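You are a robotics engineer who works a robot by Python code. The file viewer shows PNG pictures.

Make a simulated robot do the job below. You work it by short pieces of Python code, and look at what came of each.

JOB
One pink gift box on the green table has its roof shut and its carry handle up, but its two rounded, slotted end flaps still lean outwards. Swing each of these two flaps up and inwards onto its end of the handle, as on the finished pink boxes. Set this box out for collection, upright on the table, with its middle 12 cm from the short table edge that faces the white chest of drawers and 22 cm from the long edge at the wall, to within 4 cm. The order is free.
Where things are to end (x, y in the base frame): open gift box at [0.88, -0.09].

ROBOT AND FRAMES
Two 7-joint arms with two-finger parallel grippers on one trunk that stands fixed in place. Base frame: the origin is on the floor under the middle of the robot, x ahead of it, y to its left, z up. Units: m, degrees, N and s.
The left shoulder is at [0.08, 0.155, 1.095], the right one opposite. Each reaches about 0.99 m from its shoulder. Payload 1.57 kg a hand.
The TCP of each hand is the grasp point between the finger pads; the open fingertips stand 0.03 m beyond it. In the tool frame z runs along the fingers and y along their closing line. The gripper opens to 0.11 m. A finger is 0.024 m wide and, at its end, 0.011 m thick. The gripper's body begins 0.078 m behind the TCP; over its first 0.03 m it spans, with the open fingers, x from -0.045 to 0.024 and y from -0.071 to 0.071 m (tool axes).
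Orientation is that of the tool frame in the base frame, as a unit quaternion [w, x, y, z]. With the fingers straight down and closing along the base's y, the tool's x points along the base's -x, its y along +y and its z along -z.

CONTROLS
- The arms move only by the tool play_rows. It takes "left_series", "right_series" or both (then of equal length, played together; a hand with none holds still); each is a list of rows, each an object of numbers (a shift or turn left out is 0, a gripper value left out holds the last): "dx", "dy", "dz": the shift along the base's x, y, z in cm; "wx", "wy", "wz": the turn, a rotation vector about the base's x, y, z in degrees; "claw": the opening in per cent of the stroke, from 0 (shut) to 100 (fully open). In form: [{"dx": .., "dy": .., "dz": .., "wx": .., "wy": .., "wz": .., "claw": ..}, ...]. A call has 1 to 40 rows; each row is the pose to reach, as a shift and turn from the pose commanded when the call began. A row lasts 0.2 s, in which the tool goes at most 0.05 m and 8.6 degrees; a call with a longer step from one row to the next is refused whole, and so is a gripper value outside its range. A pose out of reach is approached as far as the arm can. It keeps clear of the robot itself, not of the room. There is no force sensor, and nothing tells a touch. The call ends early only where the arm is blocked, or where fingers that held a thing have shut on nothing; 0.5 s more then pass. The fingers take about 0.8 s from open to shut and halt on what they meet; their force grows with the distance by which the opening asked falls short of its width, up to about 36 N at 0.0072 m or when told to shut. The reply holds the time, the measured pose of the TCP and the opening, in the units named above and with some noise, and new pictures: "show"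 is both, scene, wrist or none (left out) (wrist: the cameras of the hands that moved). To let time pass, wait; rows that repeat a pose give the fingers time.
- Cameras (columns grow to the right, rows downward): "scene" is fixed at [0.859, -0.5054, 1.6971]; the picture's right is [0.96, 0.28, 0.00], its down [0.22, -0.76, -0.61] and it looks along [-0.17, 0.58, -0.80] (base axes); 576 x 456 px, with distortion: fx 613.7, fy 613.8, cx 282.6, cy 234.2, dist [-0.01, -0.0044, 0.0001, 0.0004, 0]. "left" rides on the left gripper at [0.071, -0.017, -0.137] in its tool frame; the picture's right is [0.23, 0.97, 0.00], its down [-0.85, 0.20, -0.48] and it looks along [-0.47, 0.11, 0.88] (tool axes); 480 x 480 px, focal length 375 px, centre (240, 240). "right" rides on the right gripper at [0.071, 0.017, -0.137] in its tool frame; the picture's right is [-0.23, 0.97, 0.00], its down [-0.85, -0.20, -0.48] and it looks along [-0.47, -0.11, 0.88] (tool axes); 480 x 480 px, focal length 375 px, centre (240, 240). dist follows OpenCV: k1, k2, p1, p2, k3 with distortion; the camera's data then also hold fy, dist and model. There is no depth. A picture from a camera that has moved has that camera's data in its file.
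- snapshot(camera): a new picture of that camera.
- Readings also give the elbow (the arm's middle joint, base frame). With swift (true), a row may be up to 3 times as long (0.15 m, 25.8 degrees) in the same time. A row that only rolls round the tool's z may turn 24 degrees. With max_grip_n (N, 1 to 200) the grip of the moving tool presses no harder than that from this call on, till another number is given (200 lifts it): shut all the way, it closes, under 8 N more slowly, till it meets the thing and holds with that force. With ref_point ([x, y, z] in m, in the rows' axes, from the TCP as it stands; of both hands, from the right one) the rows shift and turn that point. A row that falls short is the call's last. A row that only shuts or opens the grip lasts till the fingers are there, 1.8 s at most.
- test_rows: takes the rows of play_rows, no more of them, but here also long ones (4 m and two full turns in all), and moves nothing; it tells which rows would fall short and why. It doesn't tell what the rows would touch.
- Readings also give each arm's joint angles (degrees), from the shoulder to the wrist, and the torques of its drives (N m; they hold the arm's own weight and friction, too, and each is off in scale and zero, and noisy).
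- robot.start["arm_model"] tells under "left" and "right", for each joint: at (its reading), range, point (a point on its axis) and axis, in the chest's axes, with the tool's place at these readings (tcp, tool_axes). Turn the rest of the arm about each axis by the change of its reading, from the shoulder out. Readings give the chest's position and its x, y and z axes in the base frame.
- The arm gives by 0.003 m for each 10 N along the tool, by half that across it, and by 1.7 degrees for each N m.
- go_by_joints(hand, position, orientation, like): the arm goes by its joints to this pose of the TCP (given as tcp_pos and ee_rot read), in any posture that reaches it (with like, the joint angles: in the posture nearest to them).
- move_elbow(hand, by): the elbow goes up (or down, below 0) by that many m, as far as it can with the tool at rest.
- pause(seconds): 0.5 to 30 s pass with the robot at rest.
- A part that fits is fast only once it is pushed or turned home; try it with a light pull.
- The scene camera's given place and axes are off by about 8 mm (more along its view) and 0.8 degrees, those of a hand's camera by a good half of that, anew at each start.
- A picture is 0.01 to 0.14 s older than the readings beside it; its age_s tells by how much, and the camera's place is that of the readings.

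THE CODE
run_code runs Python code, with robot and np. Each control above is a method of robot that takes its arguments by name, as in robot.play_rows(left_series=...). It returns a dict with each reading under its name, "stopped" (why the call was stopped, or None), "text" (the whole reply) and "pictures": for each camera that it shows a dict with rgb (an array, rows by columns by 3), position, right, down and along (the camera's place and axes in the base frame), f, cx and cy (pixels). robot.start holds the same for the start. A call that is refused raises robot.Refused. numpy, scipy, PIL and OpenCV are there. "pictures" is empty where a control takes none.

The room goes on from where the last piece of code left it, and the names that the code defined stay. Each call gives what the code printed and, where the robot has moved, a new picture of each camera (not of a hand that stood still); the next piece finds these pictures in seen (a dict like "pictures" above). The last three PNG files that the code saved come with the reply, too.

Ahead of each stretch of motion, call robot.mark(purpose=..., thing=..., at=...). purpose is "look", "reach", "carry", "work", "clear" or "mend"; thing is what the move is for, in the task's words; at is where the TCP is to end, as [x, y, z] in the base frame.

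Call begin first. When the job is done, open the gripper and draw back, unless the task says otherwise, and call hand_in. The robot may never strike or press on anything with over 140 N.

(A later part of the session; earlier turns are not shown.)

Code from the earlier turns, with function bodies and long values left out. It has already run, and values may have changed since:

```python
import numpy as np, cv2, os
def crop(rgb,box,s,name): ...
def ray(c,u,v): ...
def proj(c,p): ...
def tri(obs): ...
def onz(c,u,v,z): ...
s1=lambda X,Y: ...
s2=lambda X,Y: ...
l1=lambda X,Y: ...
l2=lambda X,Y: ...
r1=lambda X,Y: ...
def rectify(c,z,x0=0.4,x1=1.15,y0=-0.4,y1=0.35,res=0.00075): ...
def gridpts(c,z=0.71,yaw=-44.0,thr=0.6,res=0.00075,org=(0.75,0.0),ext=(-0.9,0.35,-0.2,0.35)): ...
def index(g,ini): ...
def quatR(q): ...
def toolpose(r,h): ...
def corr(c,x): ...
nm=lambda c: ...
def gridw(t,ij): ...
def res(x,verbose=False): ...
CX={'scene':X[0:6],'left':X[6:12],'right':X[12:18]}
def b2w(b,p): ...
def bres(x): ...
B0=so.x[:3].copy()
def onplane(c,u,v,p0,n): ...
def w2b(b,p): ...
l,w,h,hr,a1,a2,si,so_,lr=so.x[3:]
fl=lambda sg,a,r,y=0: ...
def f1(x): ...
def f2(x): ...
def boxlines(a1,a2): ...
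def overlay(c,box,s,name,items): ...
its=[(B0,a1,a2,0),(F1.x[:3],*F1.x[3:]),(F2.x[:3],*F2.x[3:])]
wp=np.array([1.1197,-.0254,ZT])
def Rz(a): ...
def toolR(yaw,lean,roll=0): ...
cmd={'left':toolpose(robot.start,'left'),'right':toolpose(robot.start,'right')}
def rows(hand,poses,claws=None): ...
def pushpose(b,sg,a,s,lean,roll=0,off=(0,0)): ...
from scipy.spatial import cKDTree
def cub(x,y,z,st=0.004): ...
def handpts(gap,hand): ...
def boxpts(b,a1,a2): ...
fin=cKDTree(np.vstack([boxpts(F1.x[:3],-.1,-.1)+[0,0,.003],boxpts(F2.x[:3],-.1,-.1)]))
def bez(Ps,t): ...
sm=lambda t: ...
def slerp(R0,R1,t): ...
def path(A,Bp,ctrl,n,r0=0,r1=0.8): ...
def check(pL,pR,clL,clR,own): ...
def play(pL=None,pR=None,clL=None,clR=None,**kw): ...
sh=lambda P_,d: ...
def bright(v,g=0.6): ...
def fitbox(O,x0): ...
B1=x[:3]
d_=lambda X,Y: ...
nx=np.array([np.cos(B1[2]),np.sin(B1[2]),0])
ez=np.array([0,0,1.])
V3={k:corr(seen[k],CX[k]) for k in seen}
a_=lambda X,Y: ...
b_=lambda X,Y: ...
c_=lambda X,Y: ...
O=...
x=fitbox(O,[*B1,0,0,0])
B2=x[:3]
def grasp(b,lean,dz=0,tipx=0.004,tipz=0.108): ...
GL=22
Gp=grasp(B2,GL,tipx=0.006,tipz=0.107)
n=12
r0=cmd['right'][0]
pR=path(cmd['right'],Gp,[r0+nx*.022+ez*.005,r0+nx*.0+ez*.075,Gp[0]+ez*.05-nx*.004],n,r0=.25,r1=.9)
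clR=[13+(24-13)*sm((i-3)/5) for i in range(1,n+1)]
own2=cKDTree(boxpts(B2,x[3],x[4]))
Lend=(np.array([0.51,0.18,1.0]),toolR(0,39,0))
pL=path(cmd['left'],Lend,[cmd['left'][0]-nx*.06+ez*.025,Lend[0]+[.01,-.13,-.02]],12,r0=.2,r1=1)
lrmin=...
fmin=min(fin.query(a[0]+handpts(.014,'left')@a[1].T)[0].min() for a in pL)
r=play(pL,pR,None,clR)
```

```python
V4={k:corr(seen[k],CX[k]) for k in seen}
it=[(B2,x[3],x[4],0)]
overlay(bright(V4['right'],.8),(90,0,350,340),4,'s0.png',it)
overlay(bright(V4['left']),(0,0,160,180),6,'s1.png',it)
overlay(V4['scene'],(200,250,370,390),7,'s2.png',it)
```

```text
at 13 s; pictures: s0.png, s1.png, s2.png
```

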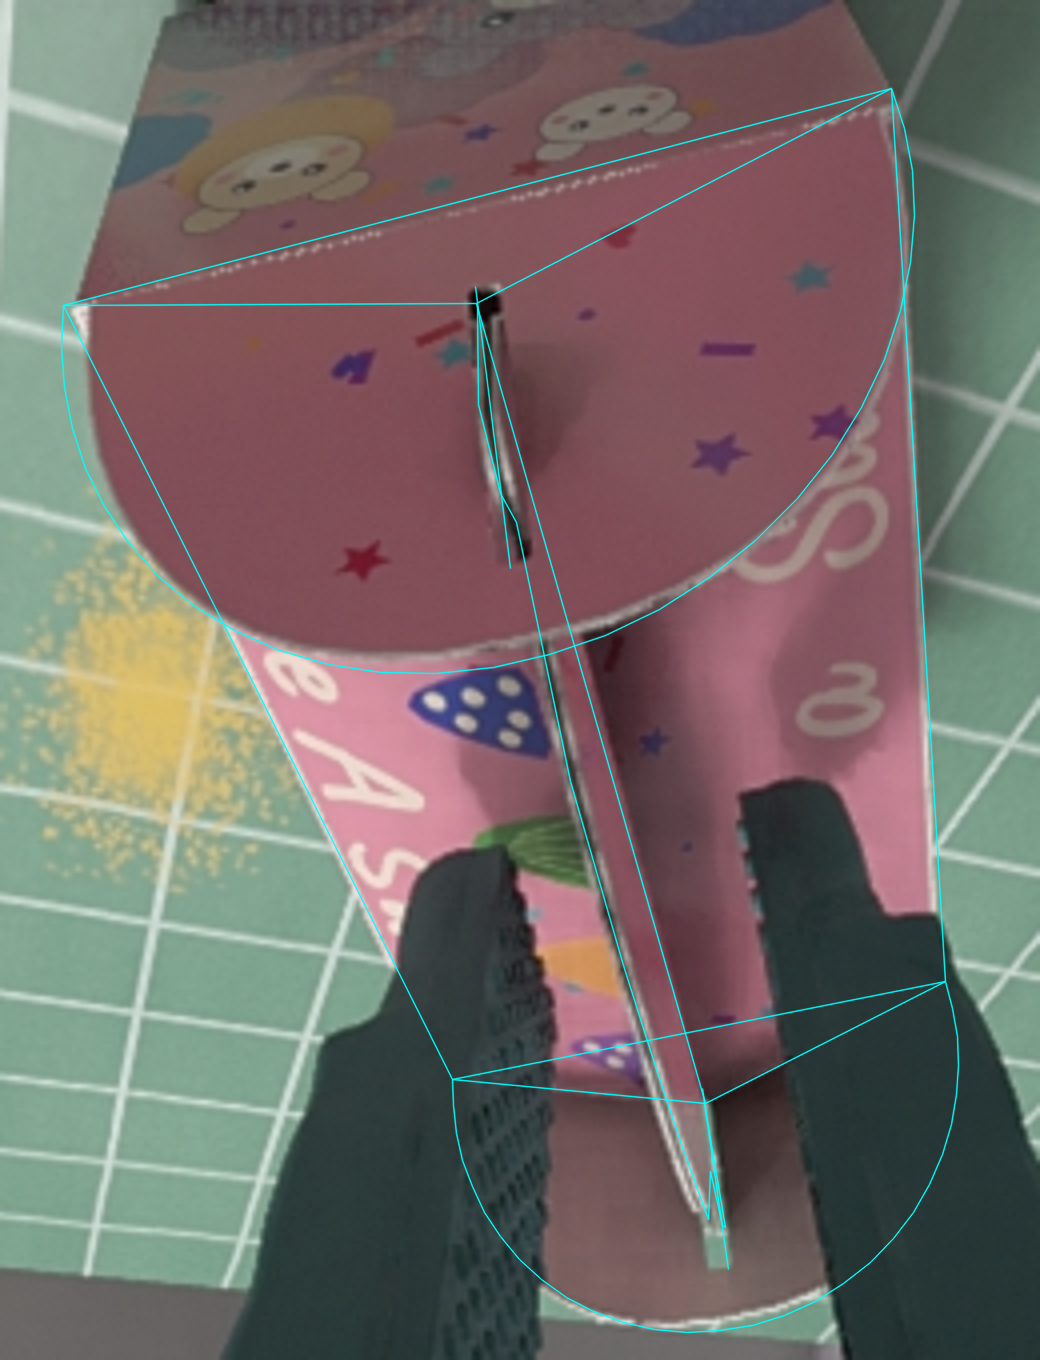

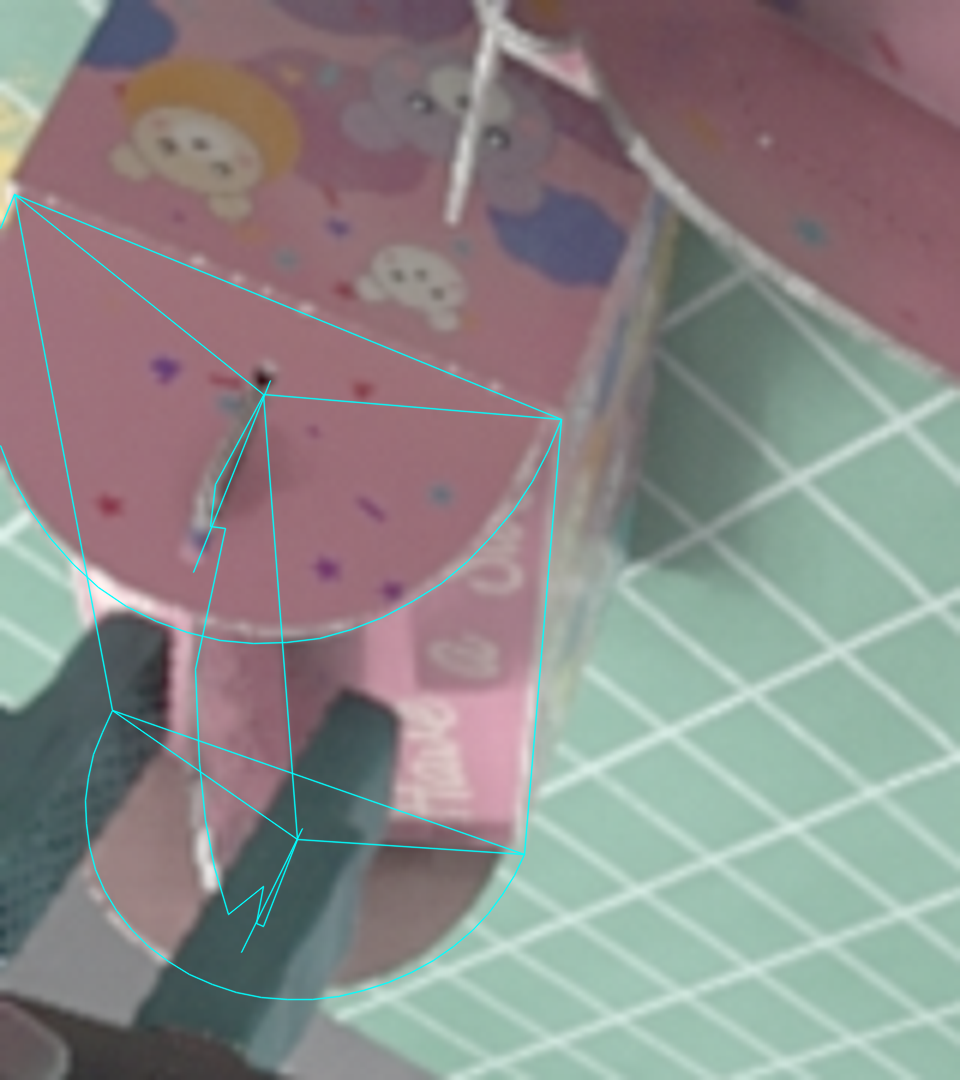

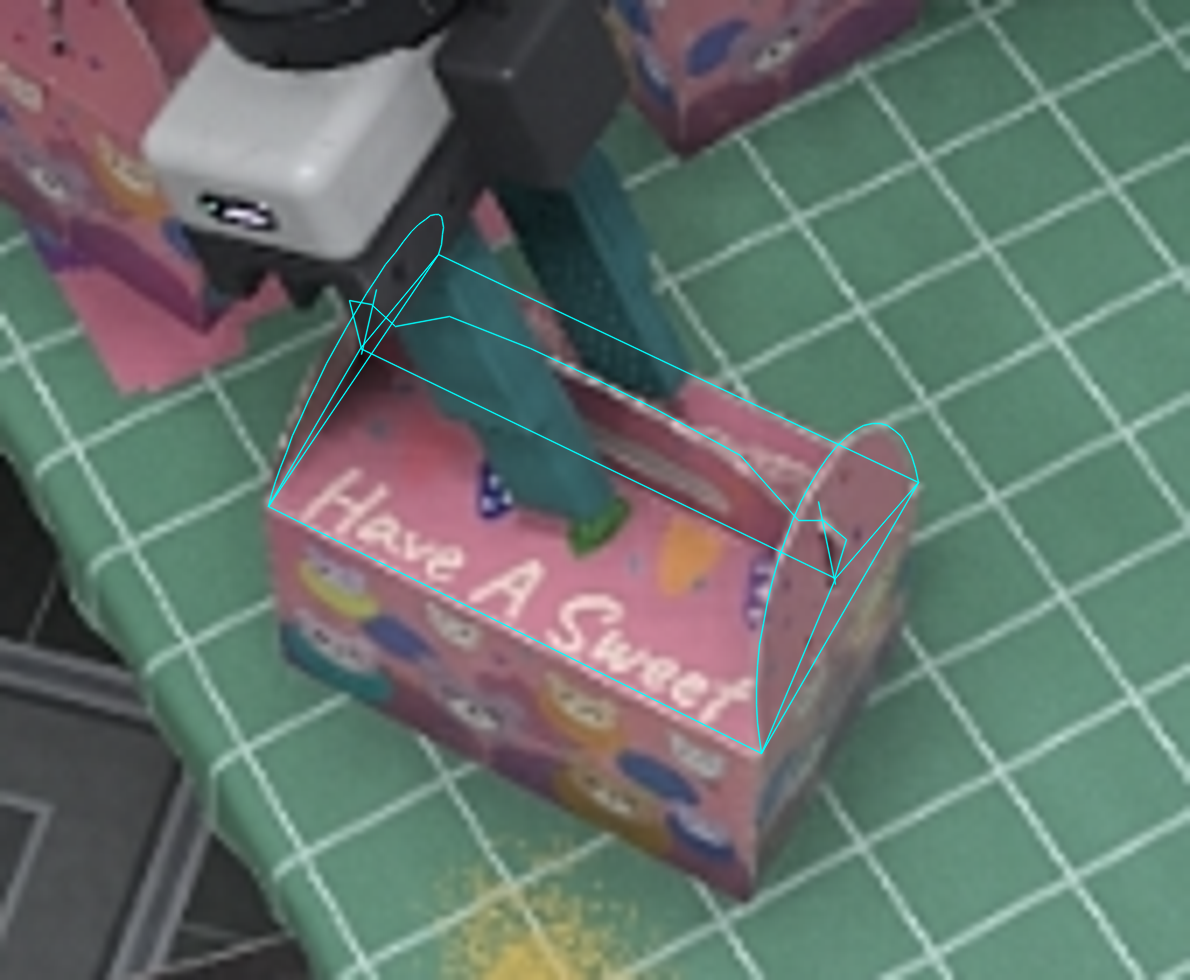

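```python
BT=[0.88,-0.092,B2[2]]
Tp=grasp(BT,GL,tipx=0.006,tipz=0.107)
pC=path(Gp,Tp,[Gp[0]+ez*.055,Tp[0]+ez*.055],14)
print(robot.test_rows(right_series=rows('right',pC))['text'])
r=play(None,[Gp],None,[0],max_grip_n=20)
assert r['right_grip_width']<0.006 and not r['stopped']
robot.mark(purpose='carry',thing='gift box',at=[float(v) for v in Tp[0]])
r=play(None,pC)
```

```text
every row is in reach
right err mm [-2.6  0.2  1. ] deg [-0.12  0.19  0.25]
time: 14.2
left_tcp_pos: [0.5066, 0.1795, 1.0016]
left_ee_rot: [0.333, 0.0, 0.943, -0.003]
left_grip_width: 0.0147
left_joint angles: [7.5, 5.1, 5.8, 146.7, -151.0, 12.9, 144.3]
left_joint torques: [-0.24, -13.89, 0.68, -5.45, -0.13, 0.62, 0.06]
left_elbow: [0.1518, 0.2224, 1.4773]
right_tcp_pos: [0.7001, -0.0168, 0.8552]
right_ee_rot: [0.188, 0.112, 0.975, -0.023]
right_grip_width: 0.0006
right_joint angles: [-29.8, 50.8, -19.2, 96.3, -15.9, 19.0, 45.3]
right_joint torques: [-1.07, -25.42, -1.08, -8.36, -0.01, -0.1, 0.18]
right_elbow: [0.3695, -0.0378, 1.3384]
right joints allow a turn about the tool's z of: [180.0, -260.0]
chest position: [0.0824, 0.0003, 1.0957]
chest axes: [[1.0, 0.0, -0.0031], [0.0, 1.0, -0.0006], [0.0031, 0.0006, 1.0]]
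right err mm [-1.5  0.1  0.4] deg [ 0.09 -0.18  0.19]
time: 17.4
left_tcp_pos: [0.5065, 0.1792, 1.0017]
left_ee_rot: [0.333, -0.001, 0.943, -0.002]
left_grip_width: 0.0147
left_joint angles: [7.5, 5.0, 5.8, 146.8, -151.0, 12.9, 144.3]
left_joint torques: [-0.14, -13.03, 0.62, -6.16, -0.11, 0.58, 0.06]
left_elbow: [0.1548, 0.2217, 1.4777]
right_tcp_pos: [0.8734, -0.0907, 0.8546]
right_ee_rot: [0.191, 0.113, 0.975, -0.021]
right_grip_width: 0.0008
right_joint angles: [-10.1, 69.3, -8.9, 48.9, -12.1, 42.7, 27.5]
right_joint torques: [-2.05, -30.33, -0.23, -10.87, -0.05, -0.2, 0.21]
right_elbow: [0.4536, -0.1121, 1.2062]
right joints allow a turn about the tool's z of: [170.0, -220.0]
chest position: [0.0828, 0.0, 1.0957]
chest axes: [[1.0, 0.0, -0.0035], [0.0, 1.0, -0.0004], [0.0035, 0.0004, 1.0]]
at 17 s; pictures: scene, right
```

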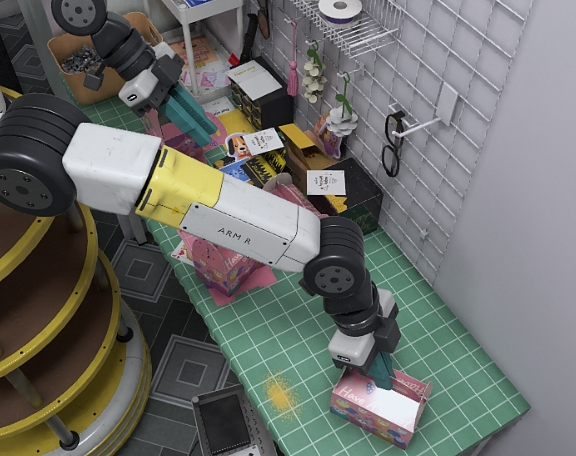

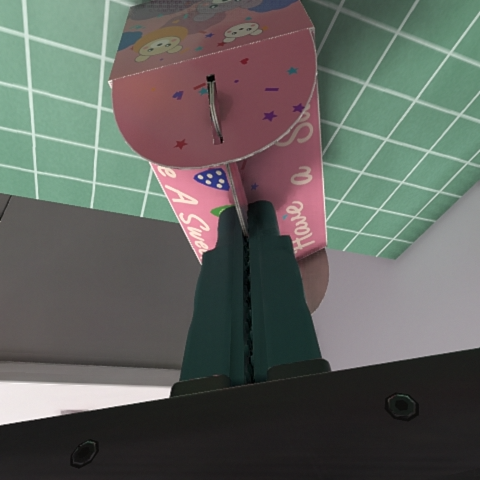

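```python
Rend=(Tp[0]+[-.10,-.01,.13],Tp[1])
robot.mark(purpose='clear',thing='gift box',at=[float(v) for v in Rend[0]])
r=play(None,[Tp],None,[35])
n=9
pR=path(Tp,Rend,[Tp[0]+[-.01,0,.07]],n)
r=play([cmd['left']]*n,pR,[min(100,13+22*i) for i in range(1,n+1)],[min(100,35+16*i) for i in range(1,n+1)])
```

```text
right err mm [-2.  -0.1 -0.1] deg [-0.01 -0.05  0.17]
time: 18.4
left_tcp_pos: [0.5066, 0.1793, 1.0016]
left_ee_rot: [0.333, -0.001, 0.943, -0.002]
left_grip_width: 0.0147
left_joint angles: [7.5, 5.0, 5.8, 146.8, -151.0, 12.9, 144.3]
left_joint torques: [-0.57, -14.19, 0.71, -5.87, -0.1, 0.64, 0.03]
left_elbow: [0.1548, 0.2217, 1.4777]
right_tcp_pos: [0.8729, -0.0909, 0.8541]
right_ee_rot: [0.19, 0.113, 0.975, -0.022]
right_grip_width: 0.0387
right_joint angles: [-10.1, 69.6, -8.8, 48.5, -12.1, 42.9, 27.4]
right_joint torques: [-1.98, -31.91, -0.25, -10.19, -0.06, -0.38, 0.23]
right_elbow: [0.4574, -0.1116, 1.2028]
right joints allow a turn about the tool's z of: [170.0, -220.0]
chest position: [0.0828, 0.0, 1.0957]
chest axes: [[1.0, 0.0, -0.0035], [0.0, 1.0, -0.0004], [0.0035, 0.0004, 1.0]]
left err mm [-2.4 -1.3  0.4] deg [-0.25 -0.01  0.03]
right err mm [-0.7 -0.1  1.6] deg [-0.07  0.18  0.03]
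time: 20.8
left_tcp_pos: [0.5076, 0.1787, 1.0004]
left_ee_rot: [0.334, -0.001, 0.943, -0.002]
left_grip_width: 0.1101
left_joint angles: [7.5, 5.2, 6.0, 146.8, -151.1, 13.3, 144.5]
left_joint torques: [-0.36, -14.5, 0.63, -5.12, -0.22, 0.71, 0.07]
left_elbow: [0.1526, 0.2229, 1.4786]
right_tcp_pos: [0.7742, -0.1009, 0.9858]
right_ee_rot: [0.188, 0.114, 0.975, -0.023]
right_grip_width: 0.1089
right_joint angles: [-15.9, 43.4, -11.7, 79.9, -13.9, 38.4, 29.7]
right_joint torques: [-1.12, -25.28, 0.21, -10.72, 0.02, -0.18, 0.17]
right_elbow: [0.3682, -0.1227, 1.3617]
left joints allow a turn about the tool's z of: [330.0, -30.0]
right joints allow a turn about the tool's z of: [190.0, -230.0]
chest position: [0.0825, 0.0, 1.0957]
chest axes: [[1.0, 0.0, -0.0032], [0.0, 1.0, -0.0004], [0.0032, 0.0004, 1.0]]
at 21 s; pictures: scene, right, left
```

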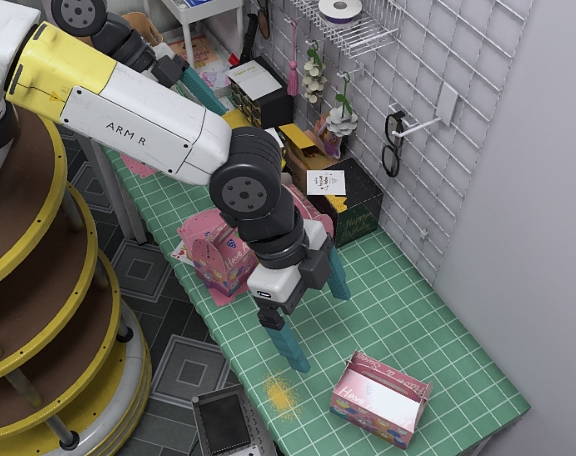

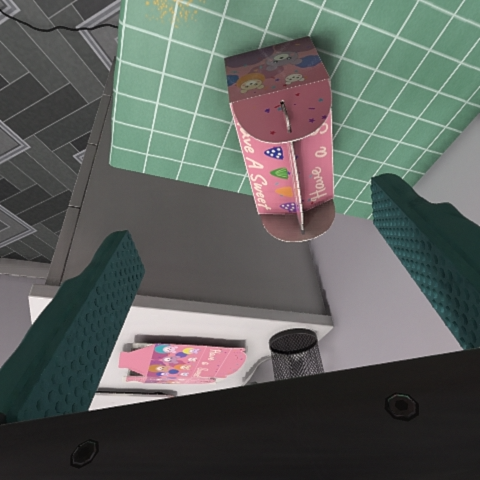

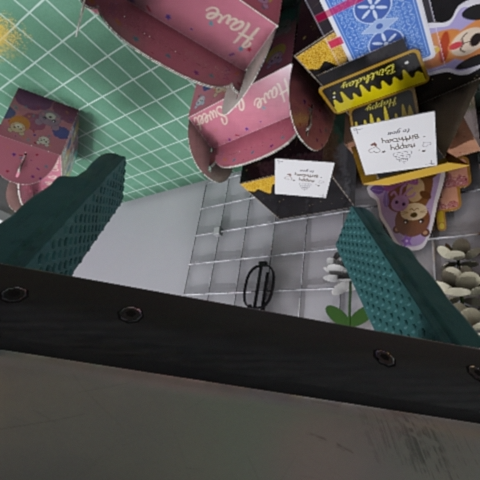

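```python
V5={k:corr(seen[k],CX[k]) for k in seen}
it=[(BT,np.radians(-9),np.radians(-9),0)]
overlay(bright(V5['right'],.8),(200,20,360,260),5,'s0.png',it)
overlay(V5['scene'],(315,335,450,456),8,'s1.png',it)
overlay(V5['scene'],(160,150,450,456),4,'s2.png',its[1:])
d=wp[:2]-np.array(BT[:2]);print('from short edge',d@[.7071,-.7071],'from wall edge',d@[.7071,.7071])
```

```text
from short edge 0.12239900999999995 from wall edge 0.21658472999999992
at 21 s; pictures: s0.png, s1.png, s2.png
```

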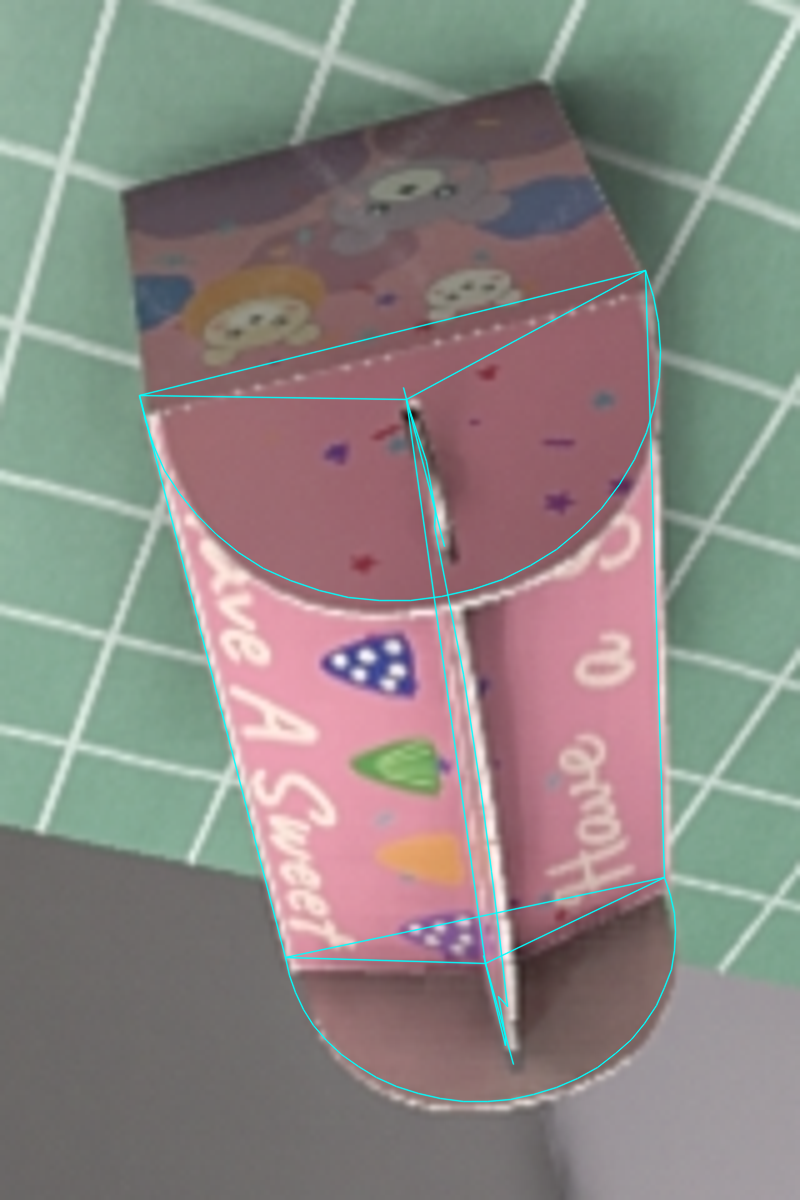

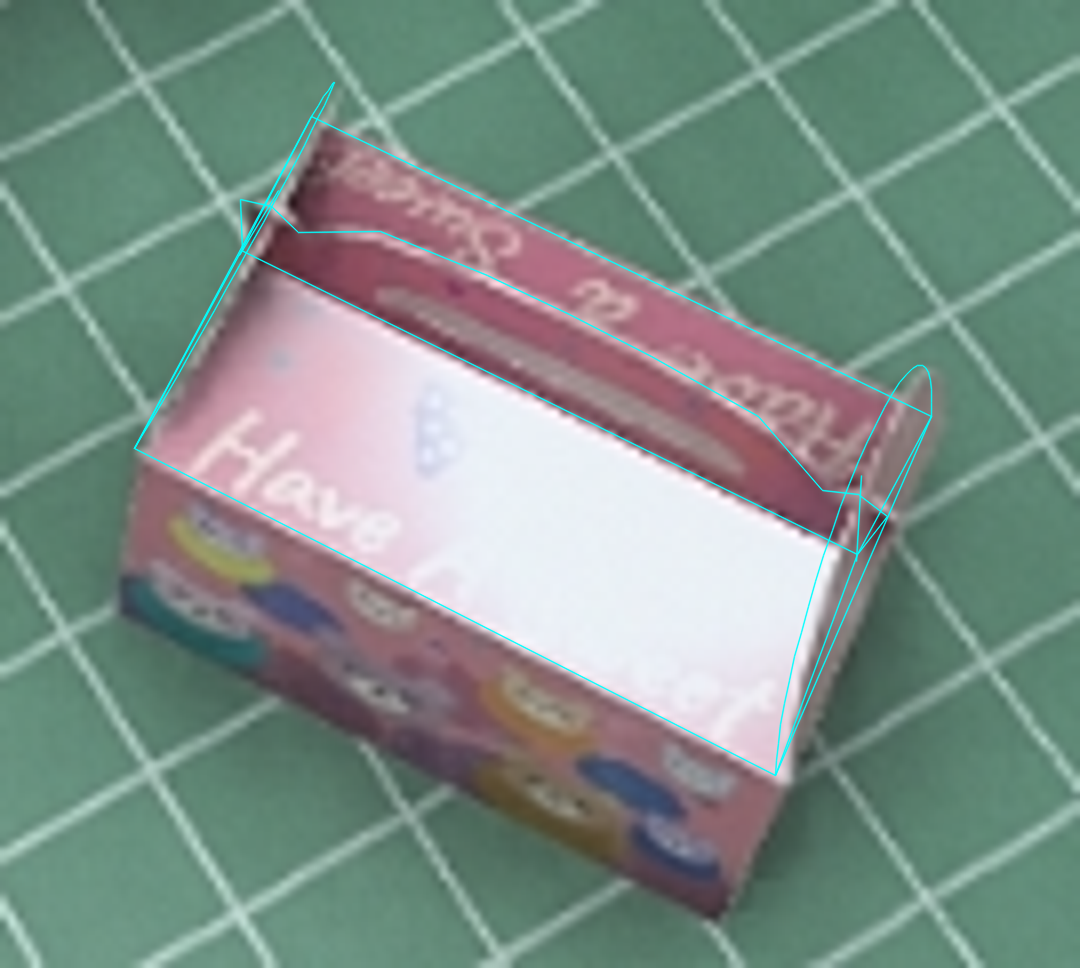

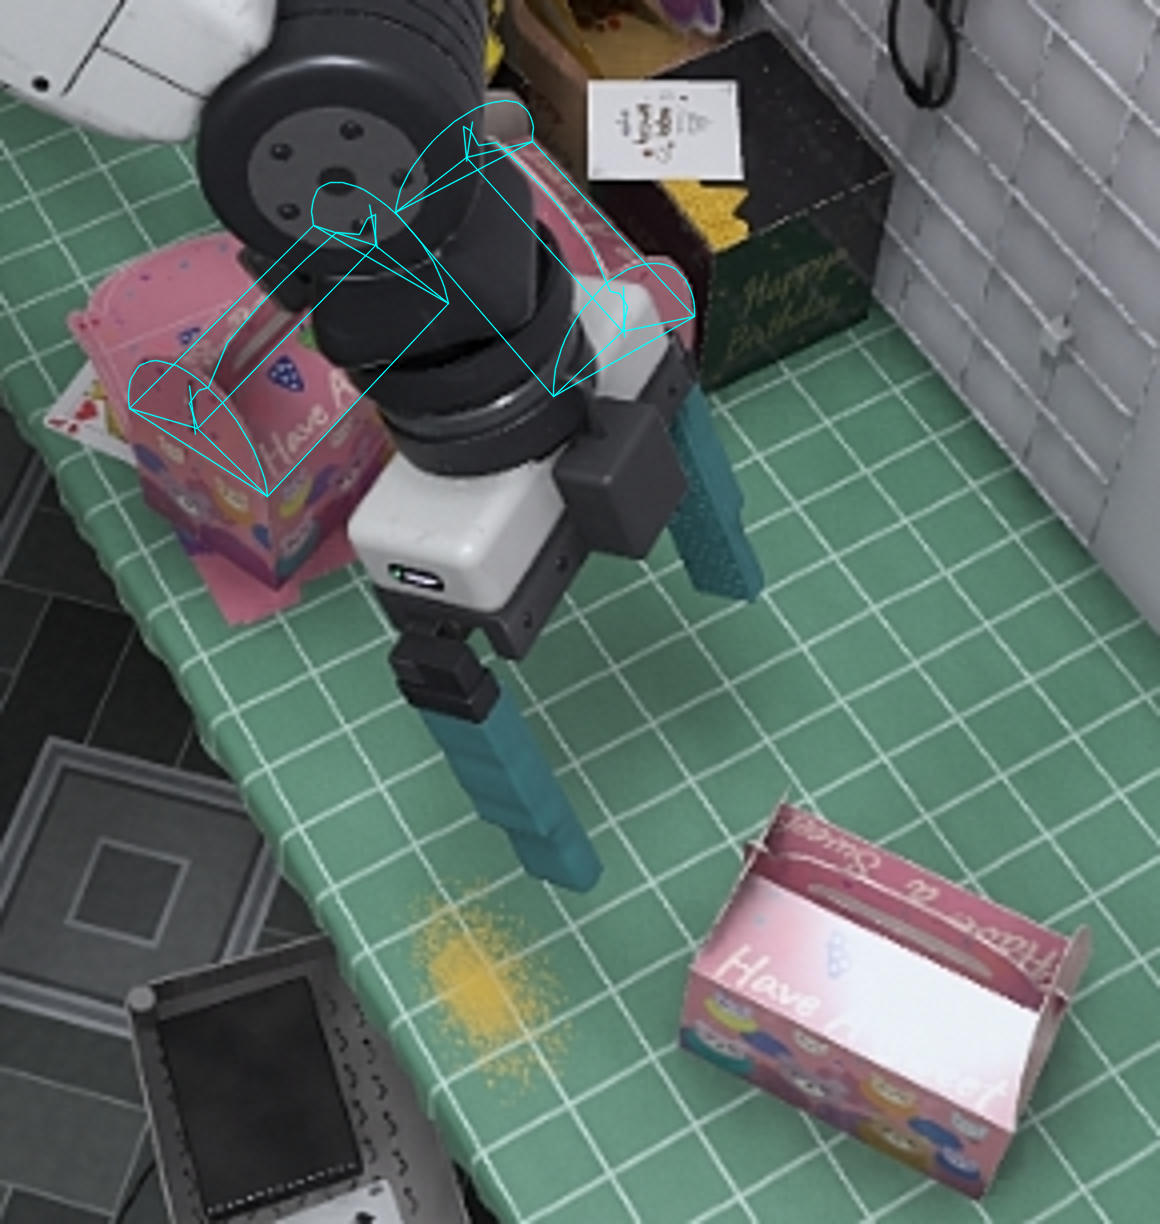

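Request:
hand_in()

```text
Handed in.
```

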